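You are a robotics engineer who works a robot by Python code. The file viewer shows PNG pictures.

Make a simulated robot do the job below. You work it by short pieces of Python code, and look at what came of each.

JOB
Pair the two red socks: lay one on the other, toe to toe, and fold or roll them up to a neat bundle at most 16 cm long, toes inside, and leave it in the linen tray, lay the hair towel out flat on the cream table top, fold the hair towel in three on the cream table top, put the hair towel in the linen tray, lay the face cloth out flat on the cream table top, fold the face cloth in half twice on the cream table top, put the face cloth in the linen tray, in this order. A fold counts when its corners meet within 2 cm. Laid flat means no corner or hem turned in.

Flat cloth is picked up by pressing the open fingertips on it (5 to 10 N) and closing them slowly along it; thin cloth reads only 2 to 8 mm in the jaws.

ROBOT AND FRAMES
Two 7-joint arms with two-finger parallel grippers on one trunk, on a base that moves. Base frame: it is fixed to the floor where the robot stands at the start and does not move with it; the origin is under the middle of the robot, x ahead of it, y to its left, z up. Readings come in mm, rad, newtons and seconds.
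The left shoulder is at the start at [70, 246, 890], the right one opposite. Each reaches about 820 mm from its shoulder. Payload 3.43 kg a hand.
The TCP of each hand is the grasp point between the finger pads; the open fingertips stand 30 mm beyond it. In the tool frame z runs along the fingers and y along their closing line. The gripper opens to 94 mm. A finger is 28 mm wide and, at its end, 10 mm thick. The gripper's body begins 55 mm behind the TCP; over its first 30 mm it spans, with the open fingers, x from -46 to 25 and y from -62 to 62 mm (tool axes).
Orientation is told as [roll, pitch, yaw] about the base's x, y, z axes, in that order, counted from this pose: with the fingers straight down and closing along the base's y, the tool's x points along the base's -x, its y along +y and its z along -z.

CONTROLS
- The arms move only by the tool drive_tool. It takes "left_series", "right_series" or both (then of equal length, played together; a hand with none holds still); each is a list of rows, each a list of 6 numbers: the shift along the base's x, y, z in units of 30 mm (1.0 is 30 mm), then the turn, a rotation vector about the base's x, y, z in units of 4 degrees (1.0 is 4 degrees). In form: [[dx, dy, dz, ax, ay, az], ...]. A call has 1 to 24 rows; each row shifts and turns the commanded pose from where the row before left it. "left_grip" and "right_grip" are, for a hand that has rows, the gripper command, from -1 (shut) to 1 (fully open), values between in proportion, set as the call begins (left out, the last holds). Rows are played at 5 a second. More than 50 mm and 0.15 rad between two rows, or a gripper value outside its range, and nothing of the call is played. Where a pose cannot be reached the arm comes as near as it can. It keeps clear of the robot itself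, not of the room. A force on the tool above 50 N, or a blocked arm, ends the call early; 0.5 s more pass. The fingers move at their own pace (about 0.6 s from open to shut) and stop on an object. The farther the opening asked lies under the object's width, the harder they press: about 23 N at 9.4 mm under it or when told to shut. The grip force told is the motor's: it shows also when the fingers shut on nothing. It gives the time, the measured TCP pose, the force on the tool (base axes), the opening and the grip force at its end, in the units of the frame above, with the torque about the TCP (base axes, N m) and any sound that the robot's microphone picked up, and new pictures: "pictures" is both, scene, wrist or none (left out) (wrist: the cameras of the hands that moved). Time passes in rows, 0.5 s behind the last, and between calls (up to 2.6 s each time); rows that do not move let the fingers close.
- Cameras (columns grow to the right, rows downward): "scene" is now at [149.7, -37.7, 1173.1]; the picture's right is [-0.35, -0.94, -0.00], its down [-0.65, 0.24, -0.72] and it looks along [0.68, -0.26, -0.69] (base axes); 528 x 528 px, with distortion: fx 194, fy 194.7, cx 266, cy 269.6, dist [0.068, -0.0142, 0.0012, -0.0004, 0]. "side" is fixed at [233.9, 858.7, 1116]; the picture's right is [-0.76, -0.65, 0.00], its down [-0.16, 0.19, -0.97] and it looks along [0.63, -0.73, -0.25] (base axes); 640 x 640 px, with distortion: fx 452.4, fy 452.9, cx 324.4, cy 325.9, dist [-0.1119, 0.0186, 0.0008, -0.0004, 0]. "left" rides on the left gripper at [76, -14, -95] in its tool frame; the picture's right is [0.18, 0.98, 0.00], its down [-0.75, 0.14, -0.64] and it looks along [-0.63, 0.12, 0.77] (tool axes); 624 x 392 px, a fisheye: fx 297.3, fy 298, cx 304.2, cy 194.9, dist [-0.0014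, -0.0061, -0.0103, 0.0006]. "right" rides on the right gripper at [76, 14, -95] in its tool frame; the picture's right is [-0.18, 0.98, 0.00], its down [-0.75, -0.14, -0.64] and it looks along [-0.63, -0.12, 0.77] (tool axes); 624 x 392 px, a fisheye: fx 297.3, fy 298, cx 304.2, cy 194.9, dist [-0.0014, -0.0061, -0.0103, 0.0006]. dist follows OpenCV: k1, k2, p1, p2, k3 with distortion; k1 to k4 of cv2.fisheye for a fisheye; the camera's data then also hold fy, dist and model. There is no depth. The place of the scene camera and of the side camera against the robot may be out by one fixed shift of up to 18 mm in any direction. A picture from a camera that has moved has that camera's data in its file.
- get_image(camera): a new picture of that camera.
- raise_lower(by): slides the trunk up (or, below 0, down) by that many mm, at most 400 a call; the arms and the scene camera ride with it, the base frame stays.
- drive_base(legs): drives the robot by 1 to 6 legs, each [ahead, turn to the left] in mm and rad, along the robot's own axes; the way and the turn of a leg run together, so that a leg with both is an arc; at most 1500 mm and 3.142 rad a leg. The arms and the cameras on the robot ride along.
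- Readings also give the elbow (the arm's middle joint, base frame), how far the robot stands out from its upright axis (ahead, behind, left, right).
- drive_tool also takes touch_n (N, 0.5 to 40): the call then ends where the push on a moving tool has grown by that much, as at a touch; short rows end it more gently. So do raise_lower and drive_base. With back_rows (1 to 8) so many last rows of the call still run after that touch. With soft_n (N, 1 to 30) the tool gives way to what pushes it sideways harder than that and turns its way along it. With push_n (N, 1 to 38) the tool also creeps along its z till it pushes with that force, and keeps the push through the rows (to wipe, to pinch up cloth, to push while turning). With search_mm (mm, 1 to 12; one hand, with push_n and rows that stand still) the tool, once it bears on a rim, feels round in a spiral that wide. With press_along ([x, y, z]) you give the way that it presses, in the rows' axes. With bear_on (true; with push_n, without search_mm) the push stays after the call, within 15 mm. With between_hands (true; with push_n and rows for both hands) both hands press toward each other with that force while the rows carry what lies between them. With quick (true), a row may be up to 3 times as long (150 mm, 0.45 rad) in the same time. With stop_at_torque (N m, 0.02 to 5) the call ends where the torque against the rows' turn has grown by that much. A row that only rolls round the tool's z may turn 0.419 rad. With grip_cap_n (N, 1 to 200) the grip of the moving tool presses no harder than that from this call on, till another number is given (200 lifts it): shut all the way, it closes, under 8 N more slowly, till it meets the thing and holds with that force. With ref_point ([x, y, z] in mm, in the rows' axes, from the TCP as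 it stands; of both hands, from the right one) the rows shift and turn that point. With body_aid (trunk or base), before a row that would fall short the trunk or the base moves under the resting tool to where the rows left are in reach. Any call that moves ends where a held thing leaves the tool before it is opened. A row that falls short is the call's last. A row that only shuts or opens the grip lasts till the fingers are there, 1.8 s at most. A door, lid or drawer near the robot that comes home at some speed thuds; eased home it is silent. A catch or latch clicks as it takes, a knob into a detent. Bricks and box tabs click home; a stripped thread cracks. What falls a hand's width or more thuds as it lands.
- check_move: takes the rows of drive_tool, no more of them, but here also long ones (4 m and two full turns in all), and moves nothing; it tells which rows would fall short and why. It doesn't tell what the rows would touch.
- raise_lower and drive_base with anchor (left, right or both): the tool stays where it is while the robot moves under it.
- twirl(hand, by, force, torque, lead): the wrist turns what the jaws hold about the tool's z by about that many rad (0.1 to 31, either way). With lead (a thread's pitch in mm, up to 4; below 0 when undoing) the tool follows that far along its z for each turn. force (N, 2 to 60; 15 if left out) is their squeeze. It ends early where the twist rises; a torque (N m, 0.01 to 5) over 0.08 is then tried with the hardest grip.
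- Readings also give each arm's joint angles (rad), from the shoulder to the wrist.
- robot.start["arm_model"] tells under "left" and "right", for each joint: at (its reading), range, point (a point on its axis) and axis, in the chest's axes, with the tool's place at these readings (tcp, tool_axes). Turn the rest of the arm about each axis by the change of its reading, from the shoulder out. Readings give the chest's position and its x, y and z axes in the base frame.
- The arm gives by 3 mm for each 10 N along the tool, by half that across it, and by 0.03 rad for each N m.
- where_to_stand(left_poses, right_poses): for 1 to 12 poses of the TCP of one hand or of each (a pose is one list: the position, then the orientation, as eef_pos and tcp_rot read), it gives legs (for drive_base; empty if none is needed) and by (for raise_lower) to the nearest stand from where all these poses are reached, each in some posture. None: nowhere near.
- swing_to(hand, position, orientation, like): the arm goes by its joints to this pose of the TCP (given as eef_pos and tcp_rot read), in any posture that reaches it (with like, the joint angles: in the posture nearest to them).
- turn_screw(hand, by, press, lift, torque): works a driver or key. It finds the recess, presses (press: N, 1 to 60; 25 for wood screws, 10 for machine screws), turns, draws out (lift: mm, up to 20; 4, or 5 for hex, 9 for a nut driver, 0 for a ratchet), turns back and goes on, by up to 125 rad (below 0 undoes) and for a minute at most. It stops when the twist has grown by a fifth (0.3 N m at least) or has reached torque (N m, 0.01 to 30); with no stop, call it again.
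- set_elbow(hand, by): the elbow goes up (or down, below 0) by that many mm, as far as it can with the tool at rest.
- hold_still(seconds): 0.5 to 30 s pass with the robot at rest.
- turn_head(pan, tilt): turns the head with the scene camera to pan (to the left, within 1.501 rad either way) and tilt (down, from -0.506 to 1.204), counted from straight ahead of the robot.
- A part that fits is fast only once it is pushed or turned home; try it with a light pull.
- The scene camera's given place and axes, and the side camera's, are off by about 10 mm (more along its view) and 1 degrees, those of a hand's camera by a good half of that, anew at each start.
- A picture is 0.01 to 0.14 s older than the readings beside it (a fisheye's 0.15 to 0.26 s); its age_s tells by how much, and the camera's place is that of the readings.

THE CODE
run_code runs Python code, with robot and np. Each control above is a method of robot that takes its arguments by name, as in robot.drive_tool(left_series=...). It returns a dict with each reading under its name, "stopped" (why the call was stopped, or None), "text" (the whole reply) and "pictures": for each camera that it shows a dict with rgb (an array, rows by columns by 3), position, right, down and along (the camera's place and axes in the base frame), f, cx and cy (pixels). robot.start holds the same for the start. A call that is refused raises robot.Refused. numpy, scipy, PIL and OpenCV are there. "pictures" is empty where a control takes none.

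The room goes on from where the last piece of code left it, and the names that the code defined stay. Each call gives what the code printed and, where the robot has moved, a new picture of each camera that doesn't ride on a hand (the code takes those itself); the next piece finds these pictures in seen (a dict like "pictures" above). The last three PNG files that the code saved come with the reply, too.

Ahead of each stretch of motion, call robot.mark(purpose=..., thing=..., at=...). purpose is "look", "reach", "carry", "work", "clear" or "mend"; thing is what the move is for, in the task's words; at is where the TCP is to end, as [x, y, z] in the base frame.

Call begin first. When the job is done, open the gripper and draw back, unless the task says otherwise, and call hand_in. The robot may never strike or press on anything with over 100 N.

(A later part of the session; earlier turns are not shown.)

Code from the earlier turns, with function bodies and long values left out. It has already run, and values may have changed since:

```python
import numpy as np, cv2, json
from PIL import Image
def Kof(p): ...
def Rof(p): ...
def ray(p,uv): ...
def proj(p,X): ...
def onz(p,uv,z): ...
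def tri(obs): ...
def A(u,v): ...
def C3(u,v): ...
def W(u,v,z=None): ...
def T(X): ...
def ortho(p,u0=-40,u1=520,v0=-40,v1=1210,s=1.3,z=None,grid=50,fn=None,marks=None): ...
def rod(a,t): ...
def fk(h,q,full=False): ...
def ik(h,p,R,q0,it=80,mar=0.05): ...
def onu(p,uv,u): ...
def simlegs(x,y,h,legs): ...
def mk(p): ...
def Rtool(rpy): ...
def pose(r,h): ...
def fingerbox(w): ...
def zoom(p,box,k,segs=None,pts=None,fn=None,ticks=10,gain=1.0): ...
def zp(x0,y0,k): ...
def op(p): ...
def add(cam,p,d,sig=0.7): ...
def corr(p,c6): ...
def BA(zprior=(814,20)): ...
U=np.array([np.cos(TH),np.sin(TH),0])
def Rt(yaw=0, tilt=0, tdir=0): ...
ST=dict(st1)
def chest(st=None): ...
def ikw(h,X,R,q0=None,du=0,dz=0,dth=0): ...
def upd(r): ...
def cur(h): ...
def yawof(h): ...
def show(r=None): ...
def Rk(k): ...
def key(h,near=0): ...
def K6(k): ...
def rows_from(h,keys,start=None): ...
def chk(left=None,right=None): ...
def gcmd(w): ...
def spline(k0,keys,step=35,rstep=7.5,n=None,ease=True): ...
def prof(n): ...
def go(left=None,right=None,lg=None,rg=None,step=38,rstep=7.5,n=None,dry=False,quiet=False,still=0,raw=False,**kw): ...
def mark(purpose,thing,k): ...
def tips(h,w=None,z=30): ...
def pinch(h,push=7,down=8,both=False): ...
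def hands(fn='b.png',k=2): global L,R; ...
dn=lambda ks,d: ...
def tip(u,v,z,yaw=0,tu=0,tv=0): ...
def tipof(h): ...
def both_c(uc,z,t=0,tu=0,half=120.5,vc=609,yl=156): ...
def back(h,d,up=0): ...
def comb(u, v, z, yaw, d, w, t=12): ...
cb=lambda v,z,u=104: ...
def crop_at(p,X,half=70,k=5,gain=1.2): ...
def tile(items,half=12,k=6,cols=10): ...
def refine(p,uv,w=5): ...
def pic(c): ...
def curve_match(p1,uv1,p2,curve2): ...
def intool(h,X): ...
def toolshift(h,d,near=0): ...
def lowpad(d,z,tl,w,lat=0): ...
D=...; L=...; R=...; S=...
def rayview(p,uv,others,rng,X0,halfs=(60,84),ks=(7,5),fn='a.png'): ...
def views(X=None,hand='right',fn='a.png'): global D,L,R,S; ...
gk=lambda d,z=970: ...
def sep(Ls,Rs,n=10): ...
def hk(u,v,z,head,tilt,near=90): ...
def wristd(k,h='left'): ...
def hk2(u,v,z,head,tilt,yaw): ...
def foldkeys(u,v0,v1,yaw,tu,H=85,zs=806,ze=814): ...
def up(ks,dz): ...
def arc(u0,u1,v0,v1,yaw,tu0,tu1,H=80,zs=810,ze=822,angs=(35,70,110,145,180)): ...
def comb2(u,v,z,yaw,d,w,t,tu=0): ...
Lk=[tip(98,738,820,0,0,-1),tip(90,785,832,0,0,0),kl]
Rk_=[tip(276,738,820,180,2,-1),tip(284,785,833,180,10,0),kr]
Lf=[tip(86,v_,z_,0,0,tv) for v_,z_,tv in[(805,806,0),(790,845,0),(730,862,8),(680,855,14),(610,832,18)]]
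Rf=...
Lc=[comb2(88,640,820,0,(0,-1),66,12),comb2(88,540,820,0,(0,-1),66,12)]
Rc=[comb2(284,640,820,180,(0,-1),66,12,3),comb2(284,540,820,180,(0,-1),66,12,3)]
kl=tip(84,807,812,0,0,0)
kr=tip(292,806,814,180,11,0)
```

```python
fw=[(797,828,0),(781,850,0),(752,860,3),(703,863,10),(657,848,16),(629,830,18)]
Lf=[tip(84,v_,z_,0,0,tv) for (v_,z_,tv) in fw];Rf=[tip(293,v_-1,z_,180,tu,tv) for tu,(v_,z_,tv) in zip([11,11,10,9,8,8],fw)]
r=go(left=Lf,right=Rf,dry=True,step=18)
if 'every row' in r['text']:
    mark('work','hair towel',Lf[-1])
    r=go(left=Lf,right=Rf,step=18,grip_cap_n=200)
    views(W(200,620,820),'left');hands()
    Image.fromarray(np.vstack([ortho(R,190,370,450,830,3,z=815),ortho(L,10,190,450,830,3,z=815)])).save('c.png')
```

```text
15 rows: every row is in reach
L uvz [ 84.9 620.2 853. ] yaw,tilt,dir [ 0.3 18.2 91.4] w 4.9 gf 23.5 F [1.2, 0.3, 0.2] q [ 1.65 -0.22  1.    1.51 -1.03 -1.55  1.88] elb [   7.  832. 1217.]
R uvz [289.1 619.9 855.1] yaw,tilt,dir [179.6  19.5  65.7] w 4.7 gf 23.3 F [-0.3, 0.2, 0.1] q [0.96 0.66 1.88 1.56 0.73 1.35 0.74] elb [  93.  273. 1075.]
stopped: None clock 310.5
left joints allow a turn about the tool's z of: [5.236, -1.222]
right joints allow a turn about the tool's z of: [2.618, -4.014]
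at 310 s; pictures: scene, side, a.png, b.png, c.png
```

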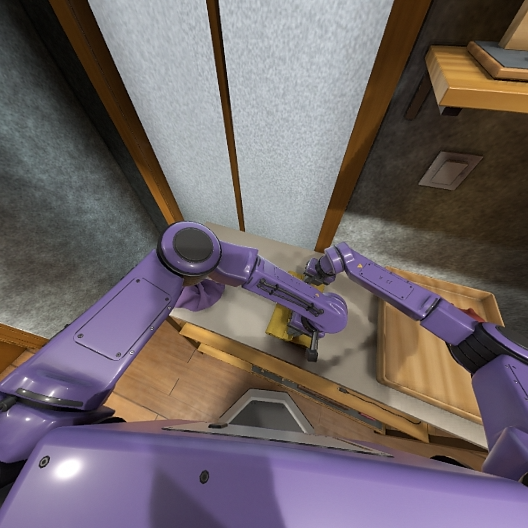

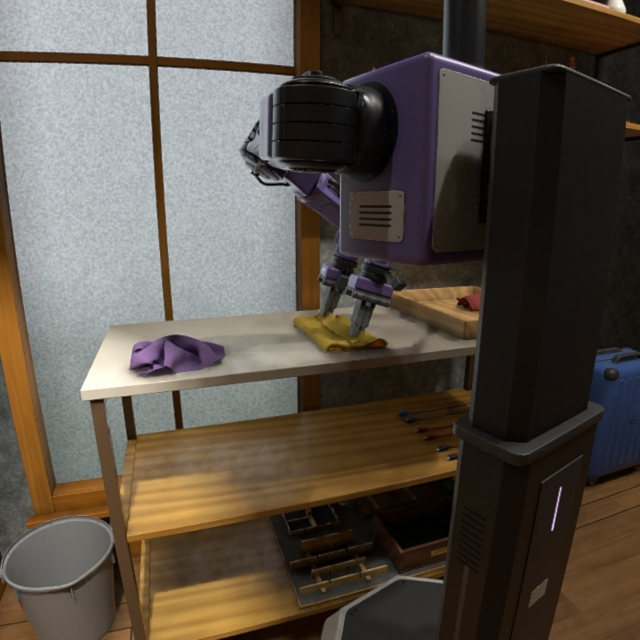

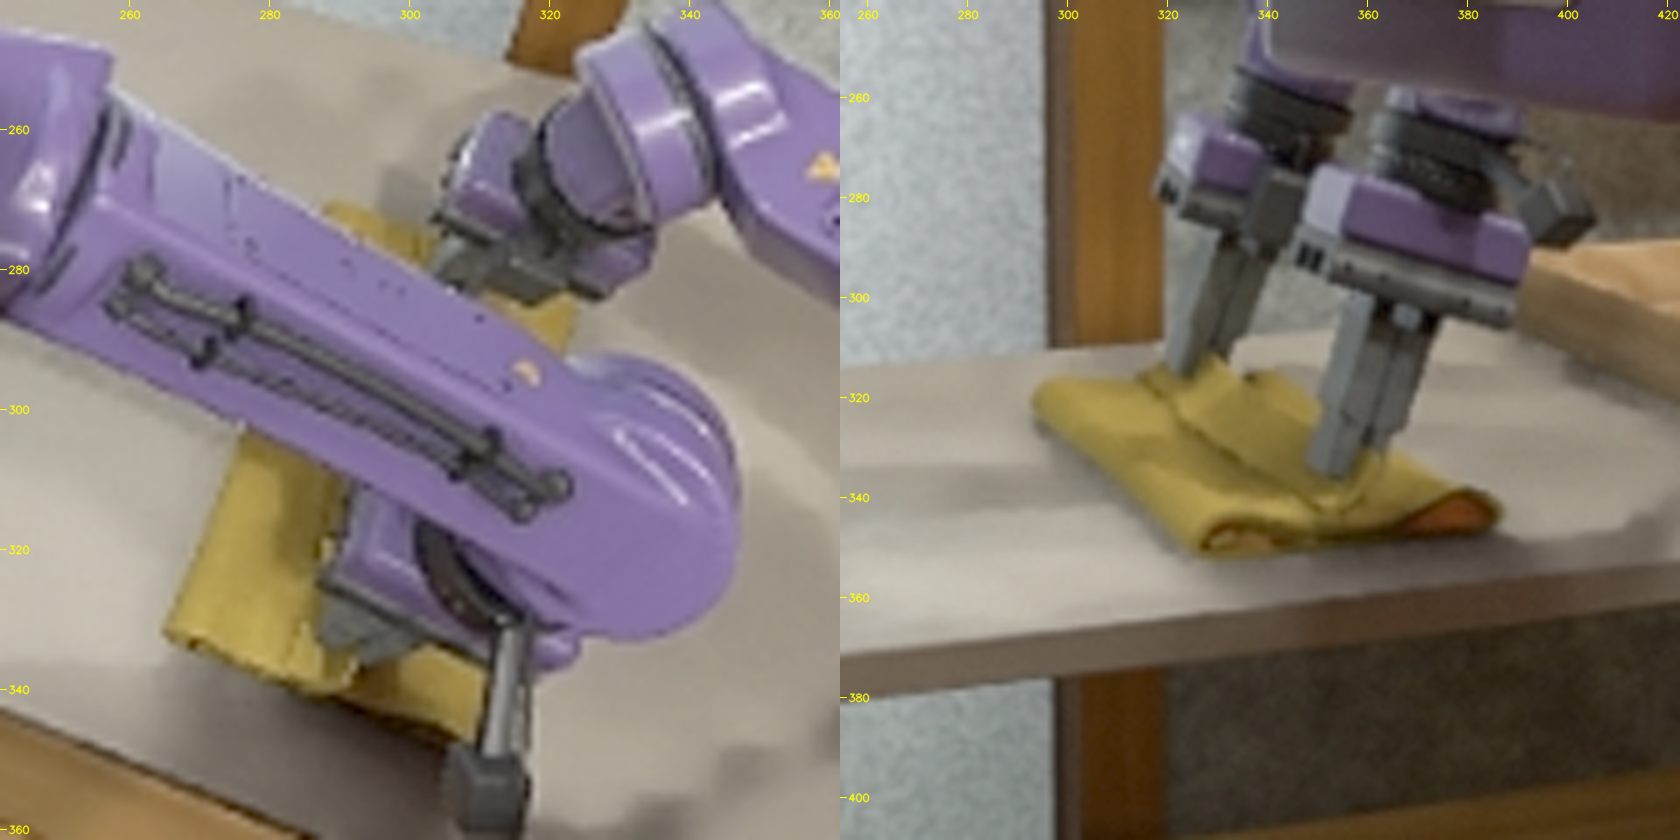

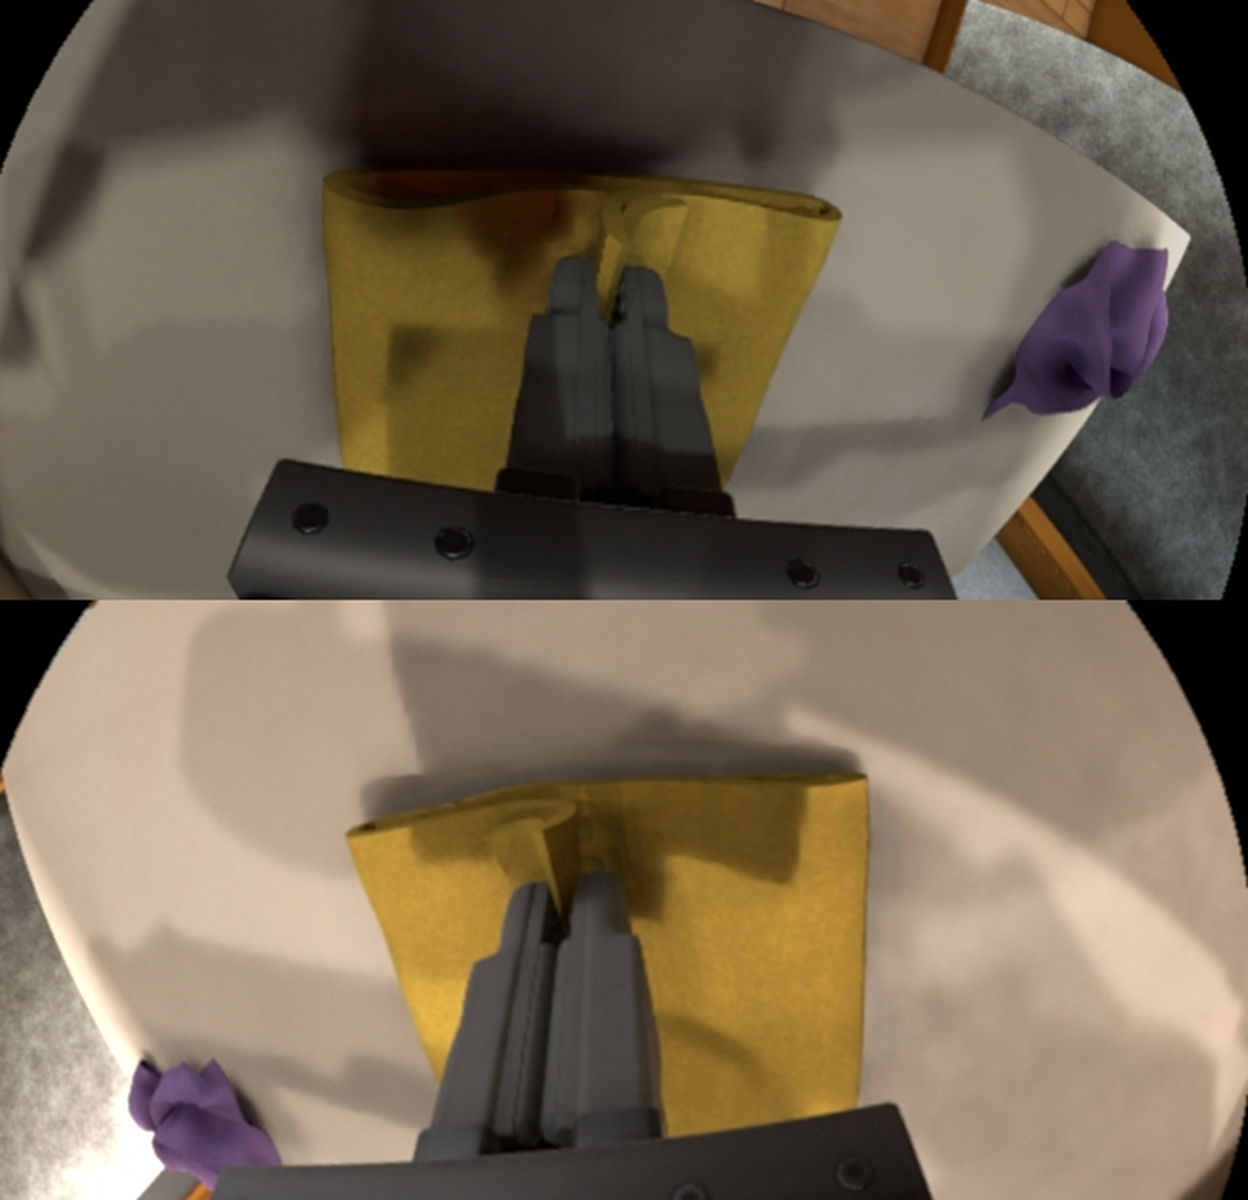

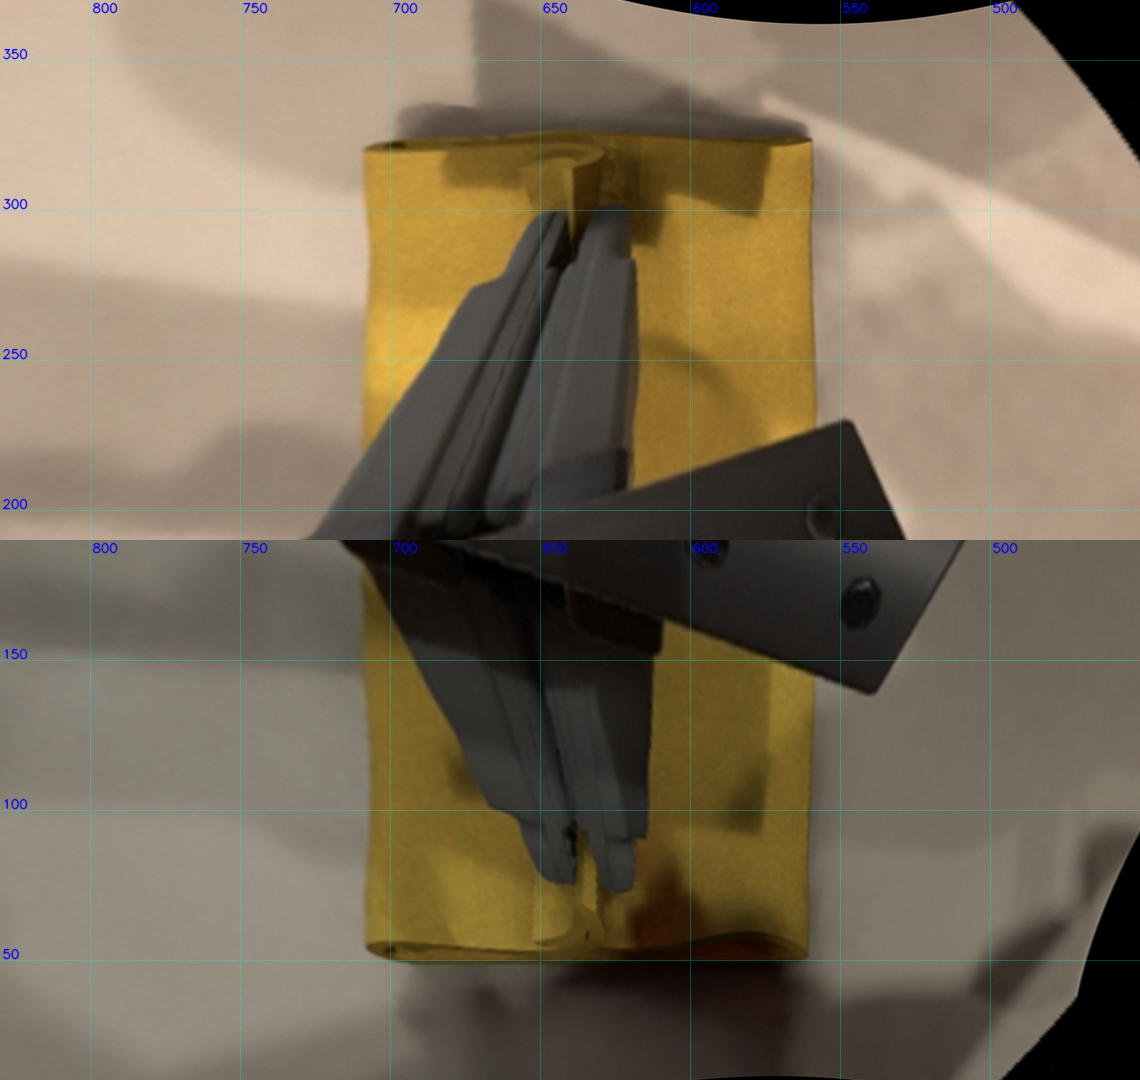

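```python
kl=tip(86,626,836,0,0,2);kr=tip(290,626,837,180,5,2)
mark('clear','hair towel',kl)
r=go(left=[kl],right=[kr],n=3,lg=66,rg=66)
views(W(200,620,820),'left');hands()
Image.fromarray(np.vstack([ortho(R,190,370,450,830,3,z=822),ortho(L,10,190,450,830,3,z=822)])).save('c.png')
Image.fromarray(zoom(D,(285,295,405,365),12,gain=1.2,pts=[W(54,v_,z_) for v_ in(560,600,650,700) for z_ in(800,820)])).save('a.png')
```

```text
L uvz [ 85.  624.2 867.5] yaw,tilt,dir [-0.3  1.9 89.7] w 65.9 gf 0.2 F [0.0, 0.2, 0.3] q [ 1.63  0.02  1.08  1.7  -1.21 -1.31  1.76] elb [1.000e+00 9.020e+02 1.218e+03]
R uvz [286.  623.9 867.4] yaw,tilt,dir [179.9   5.7  23.6] w 66.4 gf 0.0 F [0.1, -0.8, -0.3] q [1.15 0.52 1.71 1.43 0.65 1.65 0.7 ] elb [ 116.  321. 1105.]
stopped: None clock 311.6
left joints allow a turn about the tool's z of: [4.887, -1.571]
right joints allow a turn about the tool's z of: [2.967, -3.84]
at 312 s; pictures: scene, side, b.png, c.png, a.png
```

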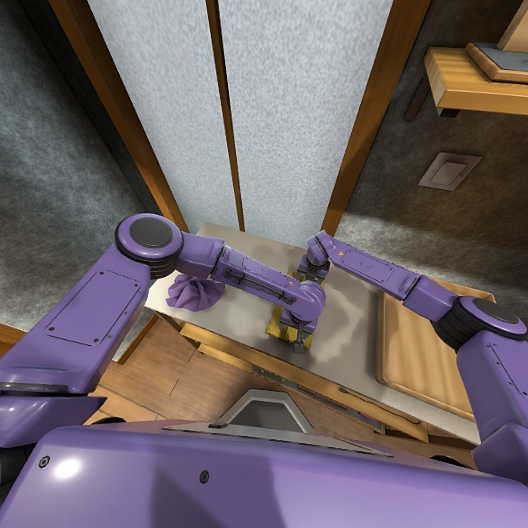

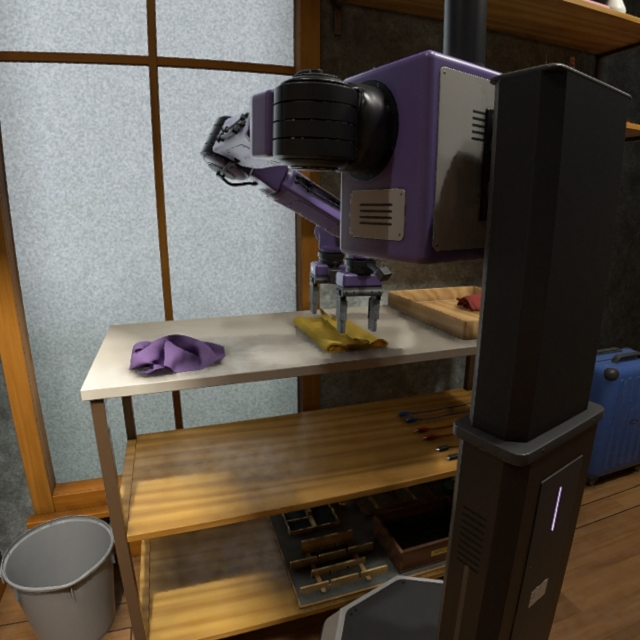

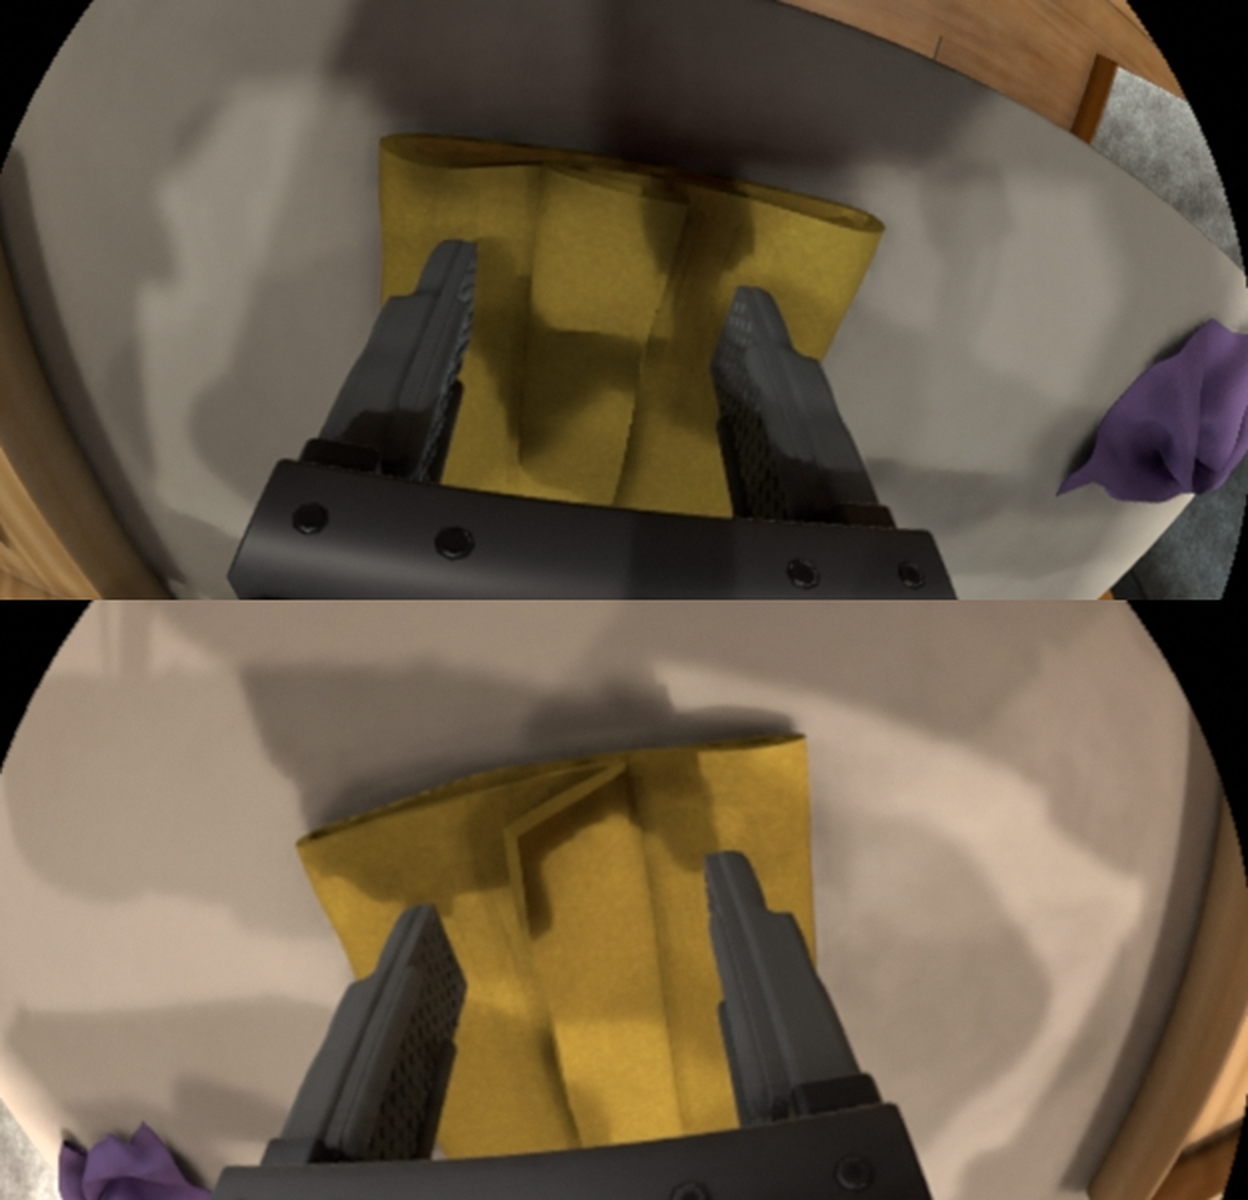

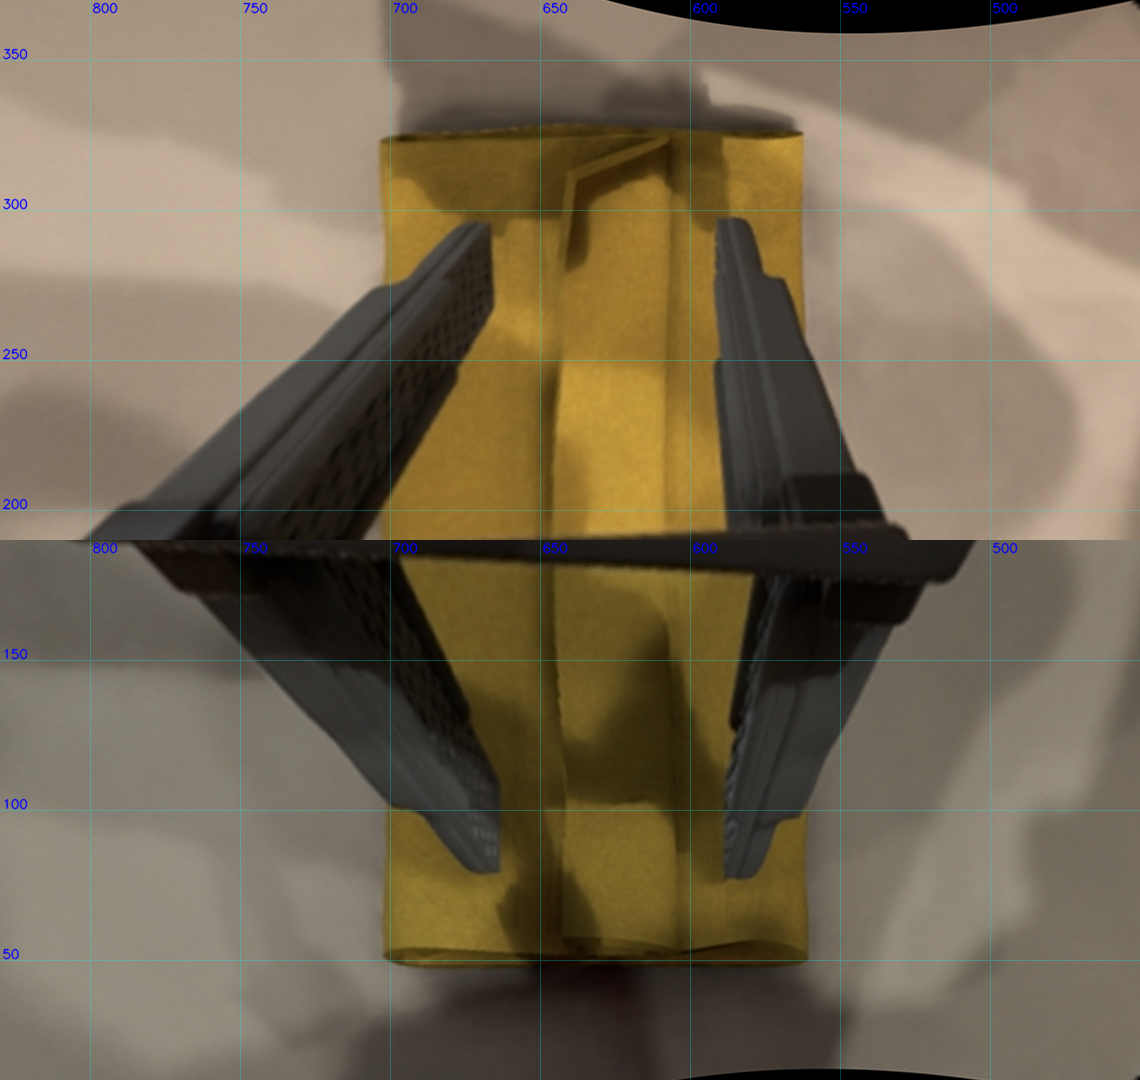

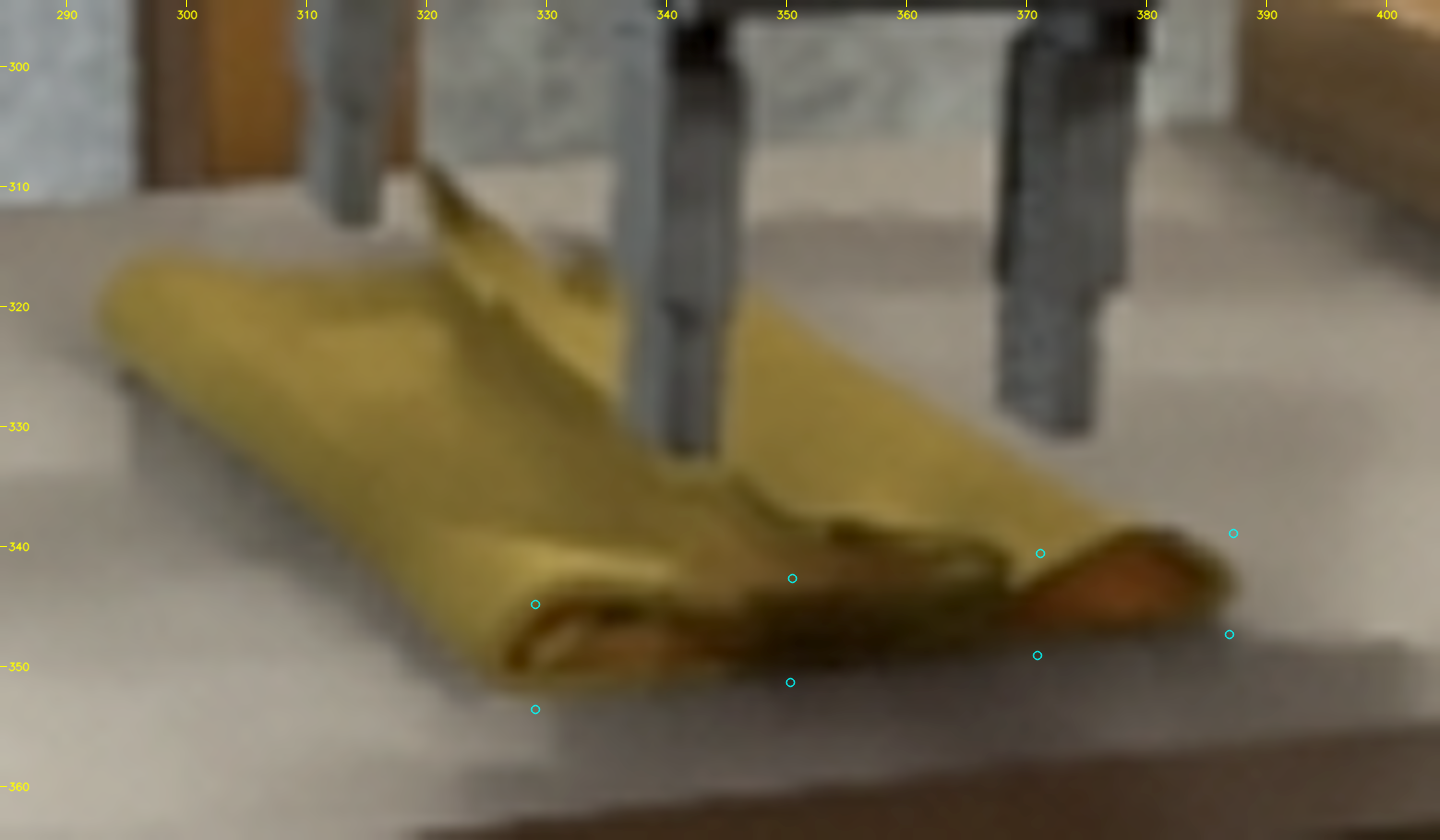

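```python
st=[(655,822.5,10),(632,822,12),(606,825,12),(580,829.5,12),(556,829,12)]
Lc=[comb2(88,v_,z_,0,(0,-1),66,t_) for v_,z_,t_ in st];Rc=[comb2(286,v_,z_,180,(0,-1),66,t_,3) for v_,z_,t_ in st]
r=go(left=Lc,right=Rc,dry=True,step=13,rstep=5)
if 'every row' in r['text']:
    mark('work','hair towel',Lc[-1])
    r=go(left=Lc,right=Rc,step=13,rstep=5)
    views(W(200,620,820),'left');hands()
    Image.fromarray(np.vstack([ortho(R,190,370,450,830,3,z=822),ortho(L,10,190,450,830,3,z=822)])).save('c.png')
    Image.fromarray(zoom(D,(285,295,405,365),12,gain=1.2,pts=[W(54,v_,z_) for v_ in(560,600,650,700) for z_ in(800,820)])).save('a.png')
```

```text
13 rows: every row is in reach
L uvz [ 89.1 529.7 867.1] yaw,tilt,dir [ -0.2  11.8 -90.2] w 65.9 gf 0.1 F [0.1, -0.2, 0.2] q [ 1.51 -0.09  1.19  1.56 -1.27 -1.16  1.69] elb [   5.  868. 1176.]
R uvz [284.4 529.8 865.7] yaw,tilt,dir [-179.8   12.4  -77.4] w 66.4 gf 0.1 F [-0.7, 0.4, 0.3] q [1.26 0.66 1.55 1.51 0.62 1.86 0.58] elb [ 118.  286. 1131.]
stopped: None clock 315.0
left joints allow a turn about the tool's z of: [4.712, -1.571]
right joints allow a turn about the tool's z of: [3.142, -3.84]
at 315 s; pictures: scene, side, b.png, c.png, a.png
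```

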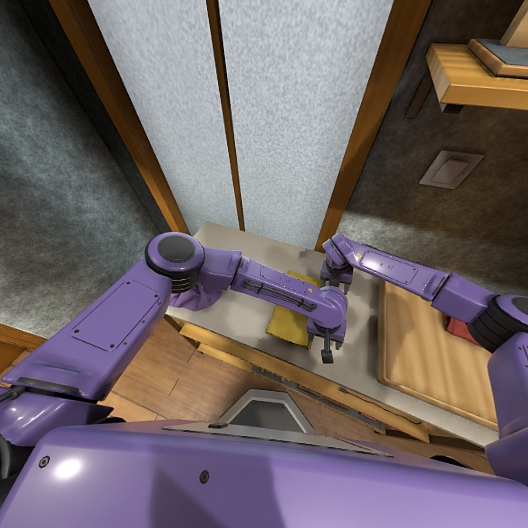

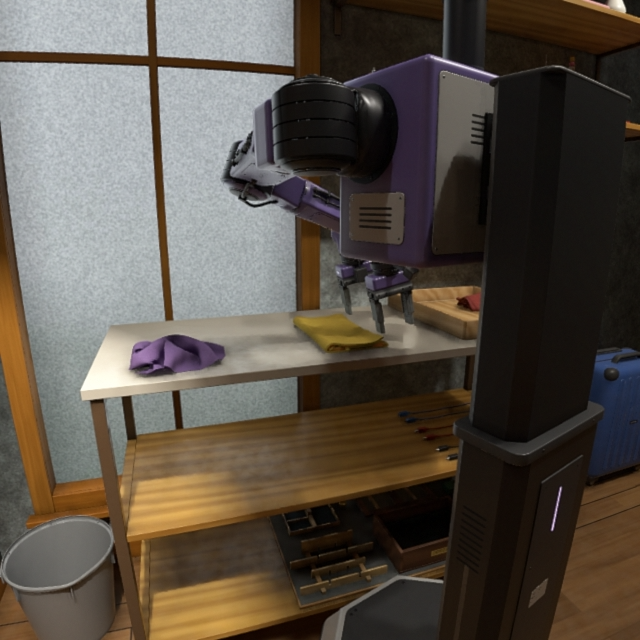

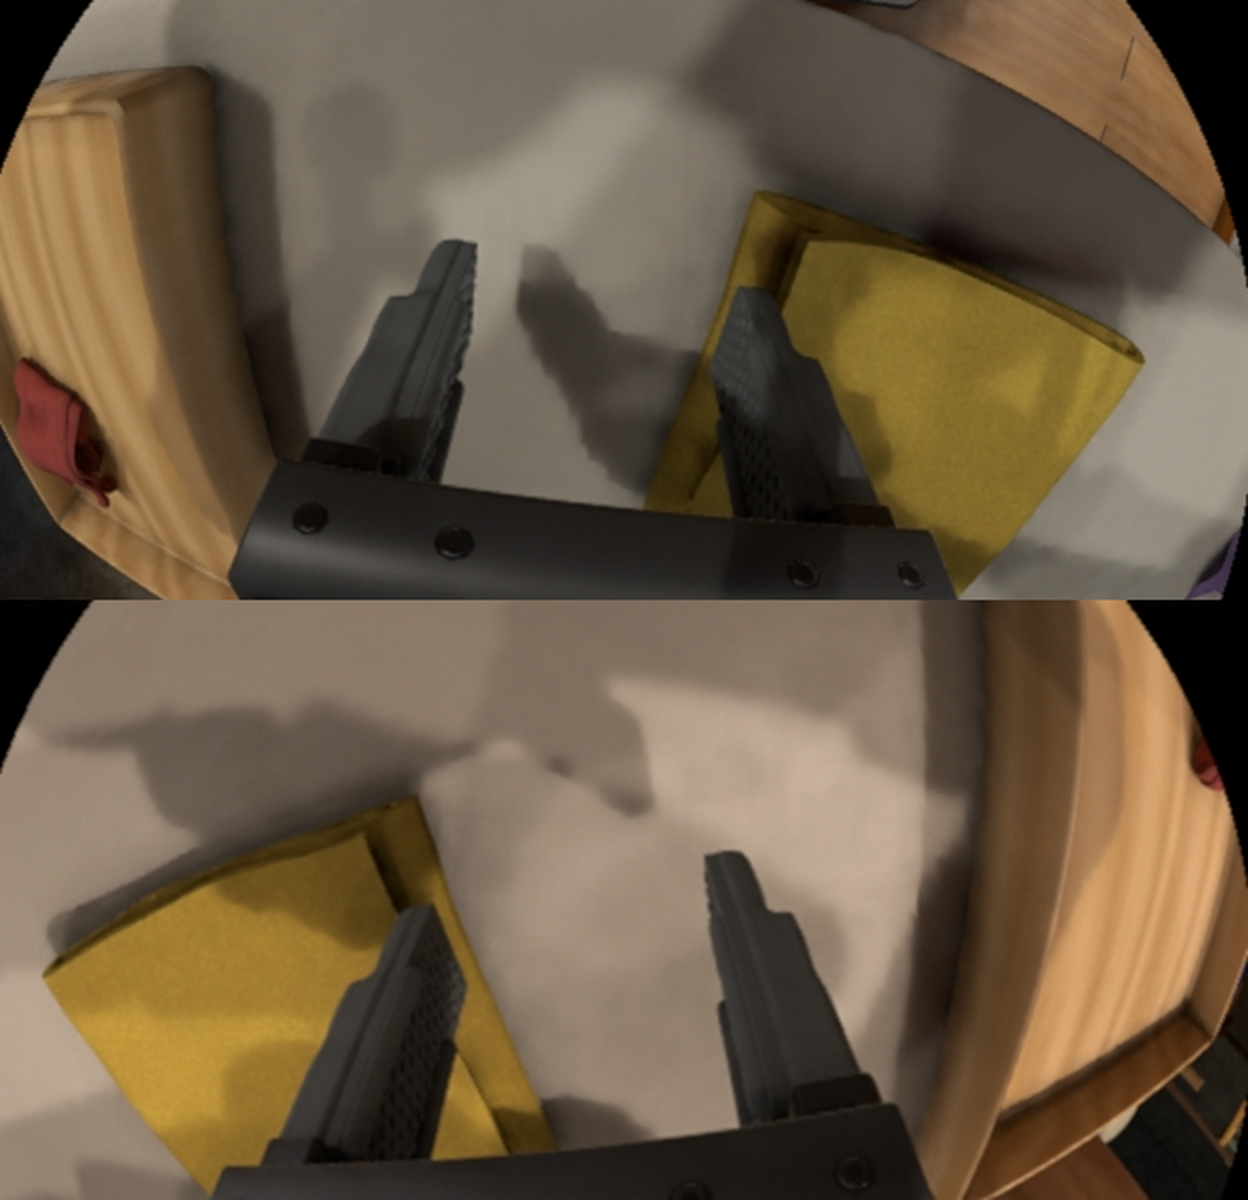

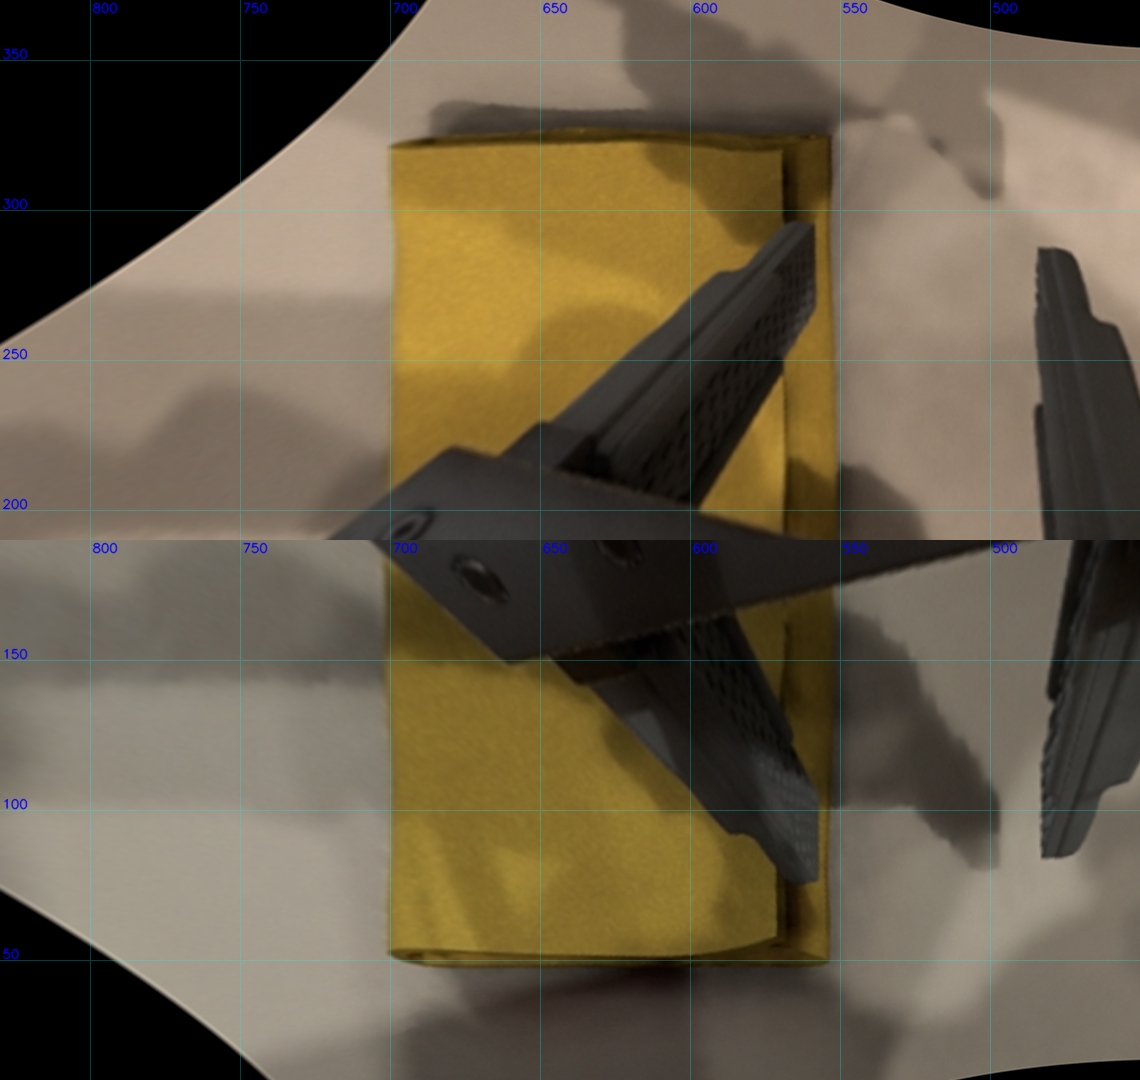

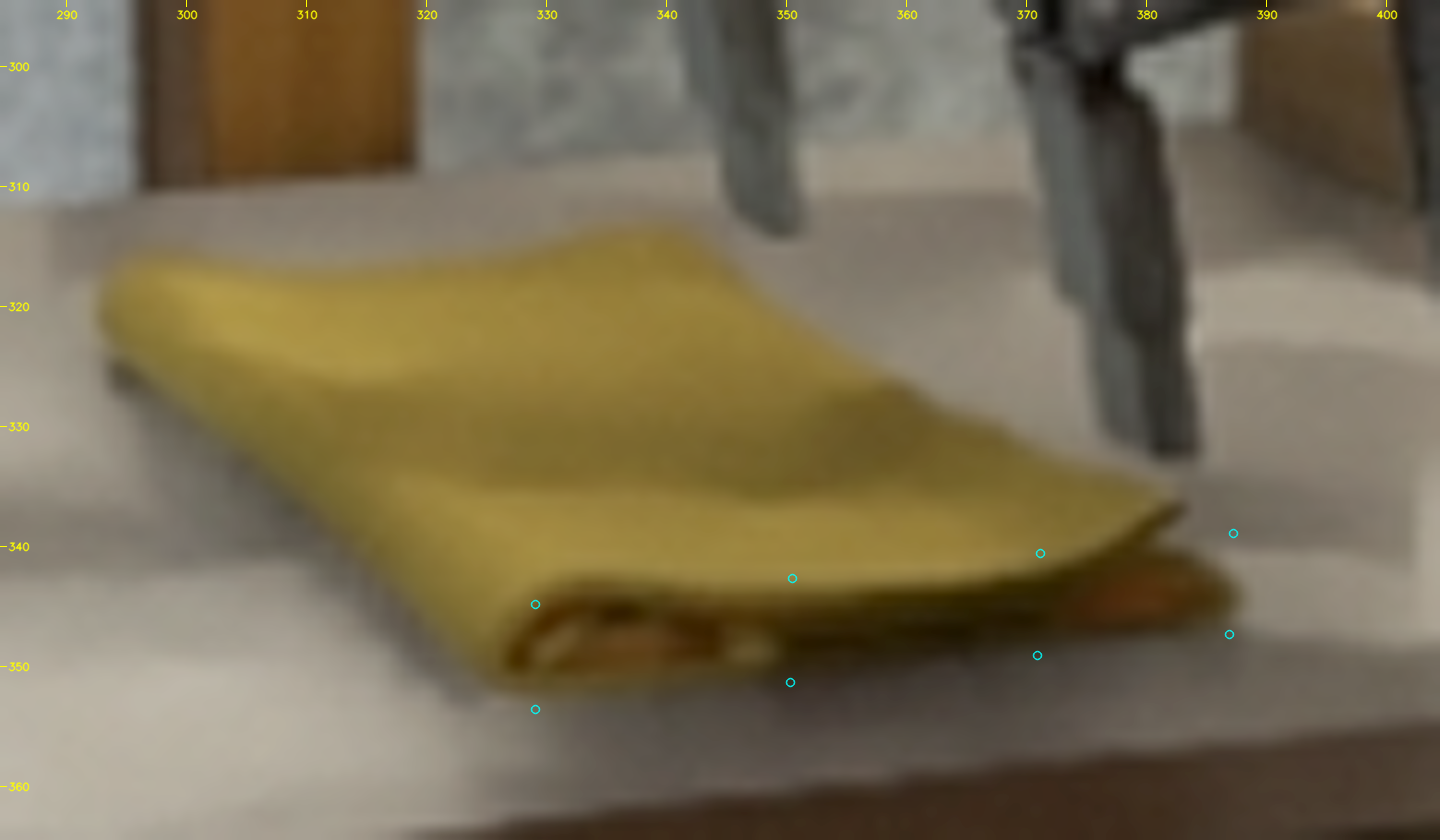

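```python
def centre(): 
    x,y,hd_=ST['robot x, y, heading'];return T([x,y,0])[:2],np.degrees(hd_-np.arctan2(U[1],U[0]))
print(centre())
def rotk(k,ang):
    # the key as the arms would see it, were the base turned by ang degrees more
    k=np.array(K6(k),float);c_,_=centre();a_=np.radians(-ang);M=np.array([[np.cos(a_),-np.sin(a_)],[np.sin(a_),np.cos(a_)]])
    o=k.copy();o[:2]=c_+M@(k[:2]-c_);o[3]-=ang;o[4:]=M@k[4:];return o
def hkt(u,v,z,head,tilt,yaw): return tip(u,v,z,yaw,tilt*np.cos(np.radians(head)),tilt*np.sin(np.radians(head)))
Lpark=[(120,640,980,0,0,0),(120,900,1000,0,0,0)]
for ang in(0,-15.5,-25):
  for vv_,hd_,tl_ in((633,0,80),(633,25,75),(520,0,80),(520,20,70)):
    Rr_=[(200,420,930,160,10,0),hkt(20,420,900,hd_,45,120),hkt(-60,vv_-30,825,hd_,tl_,90+hd_),hkt(-5,vv_,809,hd_,tl_,90+hd_),hkt(30,vv_,930,hd_,55,90+hd_),hkt(150,vv_,1080,hd_+10,20,100+hd_),
         hkt(135,320,1090,90,15,180),hkt(135,150,980,90,35,180),hkt(135,90,842,90,50,180),hkt(135,40,880,90,50,180)]
    Lq=[Lpark[0]]+[Lpark[1]]*(len(Rr_)-1)
    print(ang,vv_,hd_,tl_,end=' ');chk(left=Lq,right=[rotk(k,ang) for k in Rr_])
```

```text
(array([-284.20928471,  585.60116071]), np.float64(15.692619033766077))
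0 633 0 80 right hand would fall short: row 2, 3, 4, 5, 6 (row 2: joint 4 at its end (1 is at the shoulder); short by 144.0 mm and 0.663 rad; another posture of the arm reaches the last pose; with body_aid the robot looks for a place from which the rows are in reach)
0 633 25 75 right hand would fall short: row 2, 3, 4, 5, 6 (row 2: joint 4 at its end (1 is at the shoulder); short by 139.0 mm and 0.663 rad; another posture of the arm reaches the last pose; with body_aid the robot looks for a place from which the rows are in reach)
0 520 0 80 right hand would fall short: row 2, 3, 4, 5, 6, 7 (row 2: joint 4 at its end (1 is at the shoulder); short by 144.0 mm and 0.663 rad; another posture of the arm reaches the last pose; with body_aid the robot looks for a place from which the rows are in reach)
0 520 20 70 right hand would fall short: row 2, 3, 4, 5, 6, 7 (row 2: joint 4 at its end (1 is at the shoulder); short by 141.0 mm and 0.663 rad; another posture of the arm reaches the last pose; with body_aid the robot looks for a place from which the rows are in reach)
-15.5 633 0 80 right hand would fall short: row 2, 3, 4, 5, 6, 7, 8, 9, 10 (row 2: joint 4 at its end (1 is at the shoulder); short by 94.0 mm and 0.436 rad; another posture of the arm reaches the last pose; with body_aid the robot looks for a place from which the rows are in reach)
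-15.5 633 25 75 right hand would fall short: row 2, 3, 4, 5, 6 (row 2: joint 4 at its end (1 is at the shoulder); short by 90.0 mm and 0.419 rad; another posture of the arm reaches the last pose; with body_aid the robot looks for a place from which the rows are in reach)
-15.5 520 0 80 right hand would fall short: row 2, 3, 4, 5, 6 (row 2: joint 4 at its end (1 is at the shoulder); short by 94.0 mm and 0.436 rad; another posture of the arm reaches the last pose; with body_aid the robot looks for a place from which the rows are in reach)
-15.5 520 20 70 right hand would fall short: row 2, 3, 4, 5, 6 (row 2: joint 4 at its end (1 is at the shoulder); short by 92.0 mm and 0.436 rad; another posture of the arm reaches the last pose; with body_aid the robot looks for a place from which the rows are in reach)
-25 633 0 80 right hand would fall short: row 2, 3, 4, 5, 6, 10 (row 2: joint 4 at its end (1 is at the shoulder); short by 58.0 mm and 0.279 rad; the last pose is in reach with the trunk moved by -50.0 mm; with body_aid the robot looks for a place from which the rows are in reach)
-25 633 25 75 right hand would fall short: row 2, 3, 4, 5, 6, 7, 8, 9, 10 (row 2: joint 4 at its end (1 is at the shoulder); short by 57.0 mm and 0.279 rad; the last pose is in reach with the trunk moved by -50.0 mm; with body_aid the robot looks for a place from which the rows are in reach)
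-25 520 0 80 right hand would fall short: row 2, 3, 4, 5, 6, 7, 8, 9, 10 (row 2: joint 4 at its end (1 is at the shoulder); short by 58.0 mm and 0.279 rad; the last pose is in reach with the trunk moved by -50.0 mm; with body_aid the robot looks for a place from which the rows are in reach)
-25 520 20 70 right hand would fall short: row 2, 3, 4, 5, 6, 10 (row 2: joint 4 at its end (1 is at the shoulder); short by 59.0 mm and 0.279 rad; the last pose is in reach with the trunk moved by -50.0 mm; with body_aid the robot looks for a place from which the rows are in reach)
at 315 s; pictures: scene, side
```

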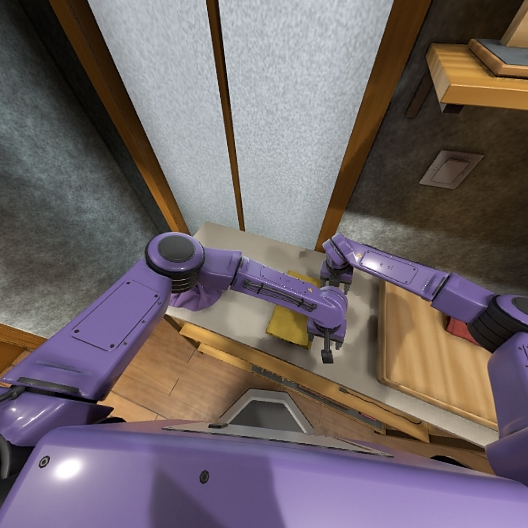

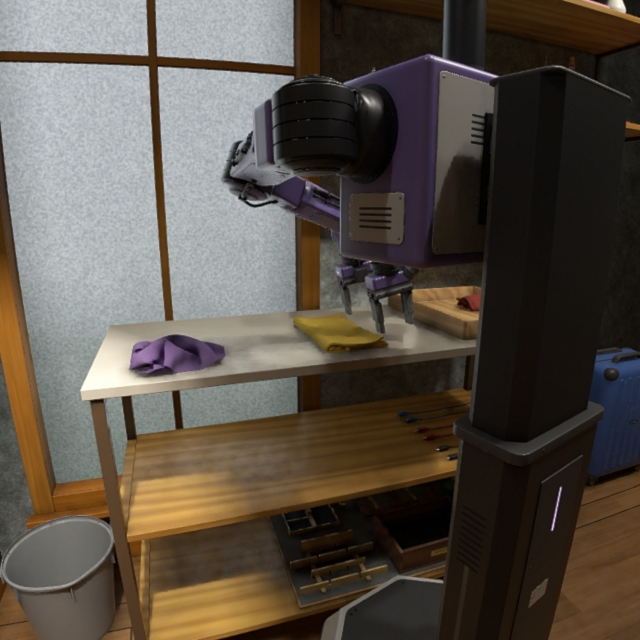

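```python
Xa,e=tri([(L,(402,120.5)),(D,(383,337))]);print('top near',T(Xa).round(1),e)
Xb,e=tri([(L,(378,96.5)),(D,(387.5,344))]);print('crease near',T(Xb).round(1),e)
Xc,e=tri([(R,(182.5,117.5)),(D,(341.5,313.5))]);print('top far',T(Xc).round(1),e)
print('crease far',T(onz(R,(208,99),809)).round(1))
print('2nd crease',T(onz(L,(571.5,179),813)).round(1),T(onz(R,(22,186),813)).round(1))
Image.fromarray(np.vstack([zoom(L,(360,80,590,200),6,gain=1.5),zoom(R,(10,85,240,205),6,gain=1.3)])).save('b.png')
```

```text
top near [ 57.5 569.6 824.7] [0.43780288651350635, 0.10477817429138143]
crease near [ 55.1 557.3 807.1] [2.051122634391159, 0.49538622124961523]
top far [318.9 570.  820.5] [1.159022953067437, 0.2117560031694929]
crease far [[320.9 555.7 809. ]]
2nd crease [[ 54.3 709.4 813. ]] [[319.8 708.3 813. ]]
at 315 s; pictures: b.png
```

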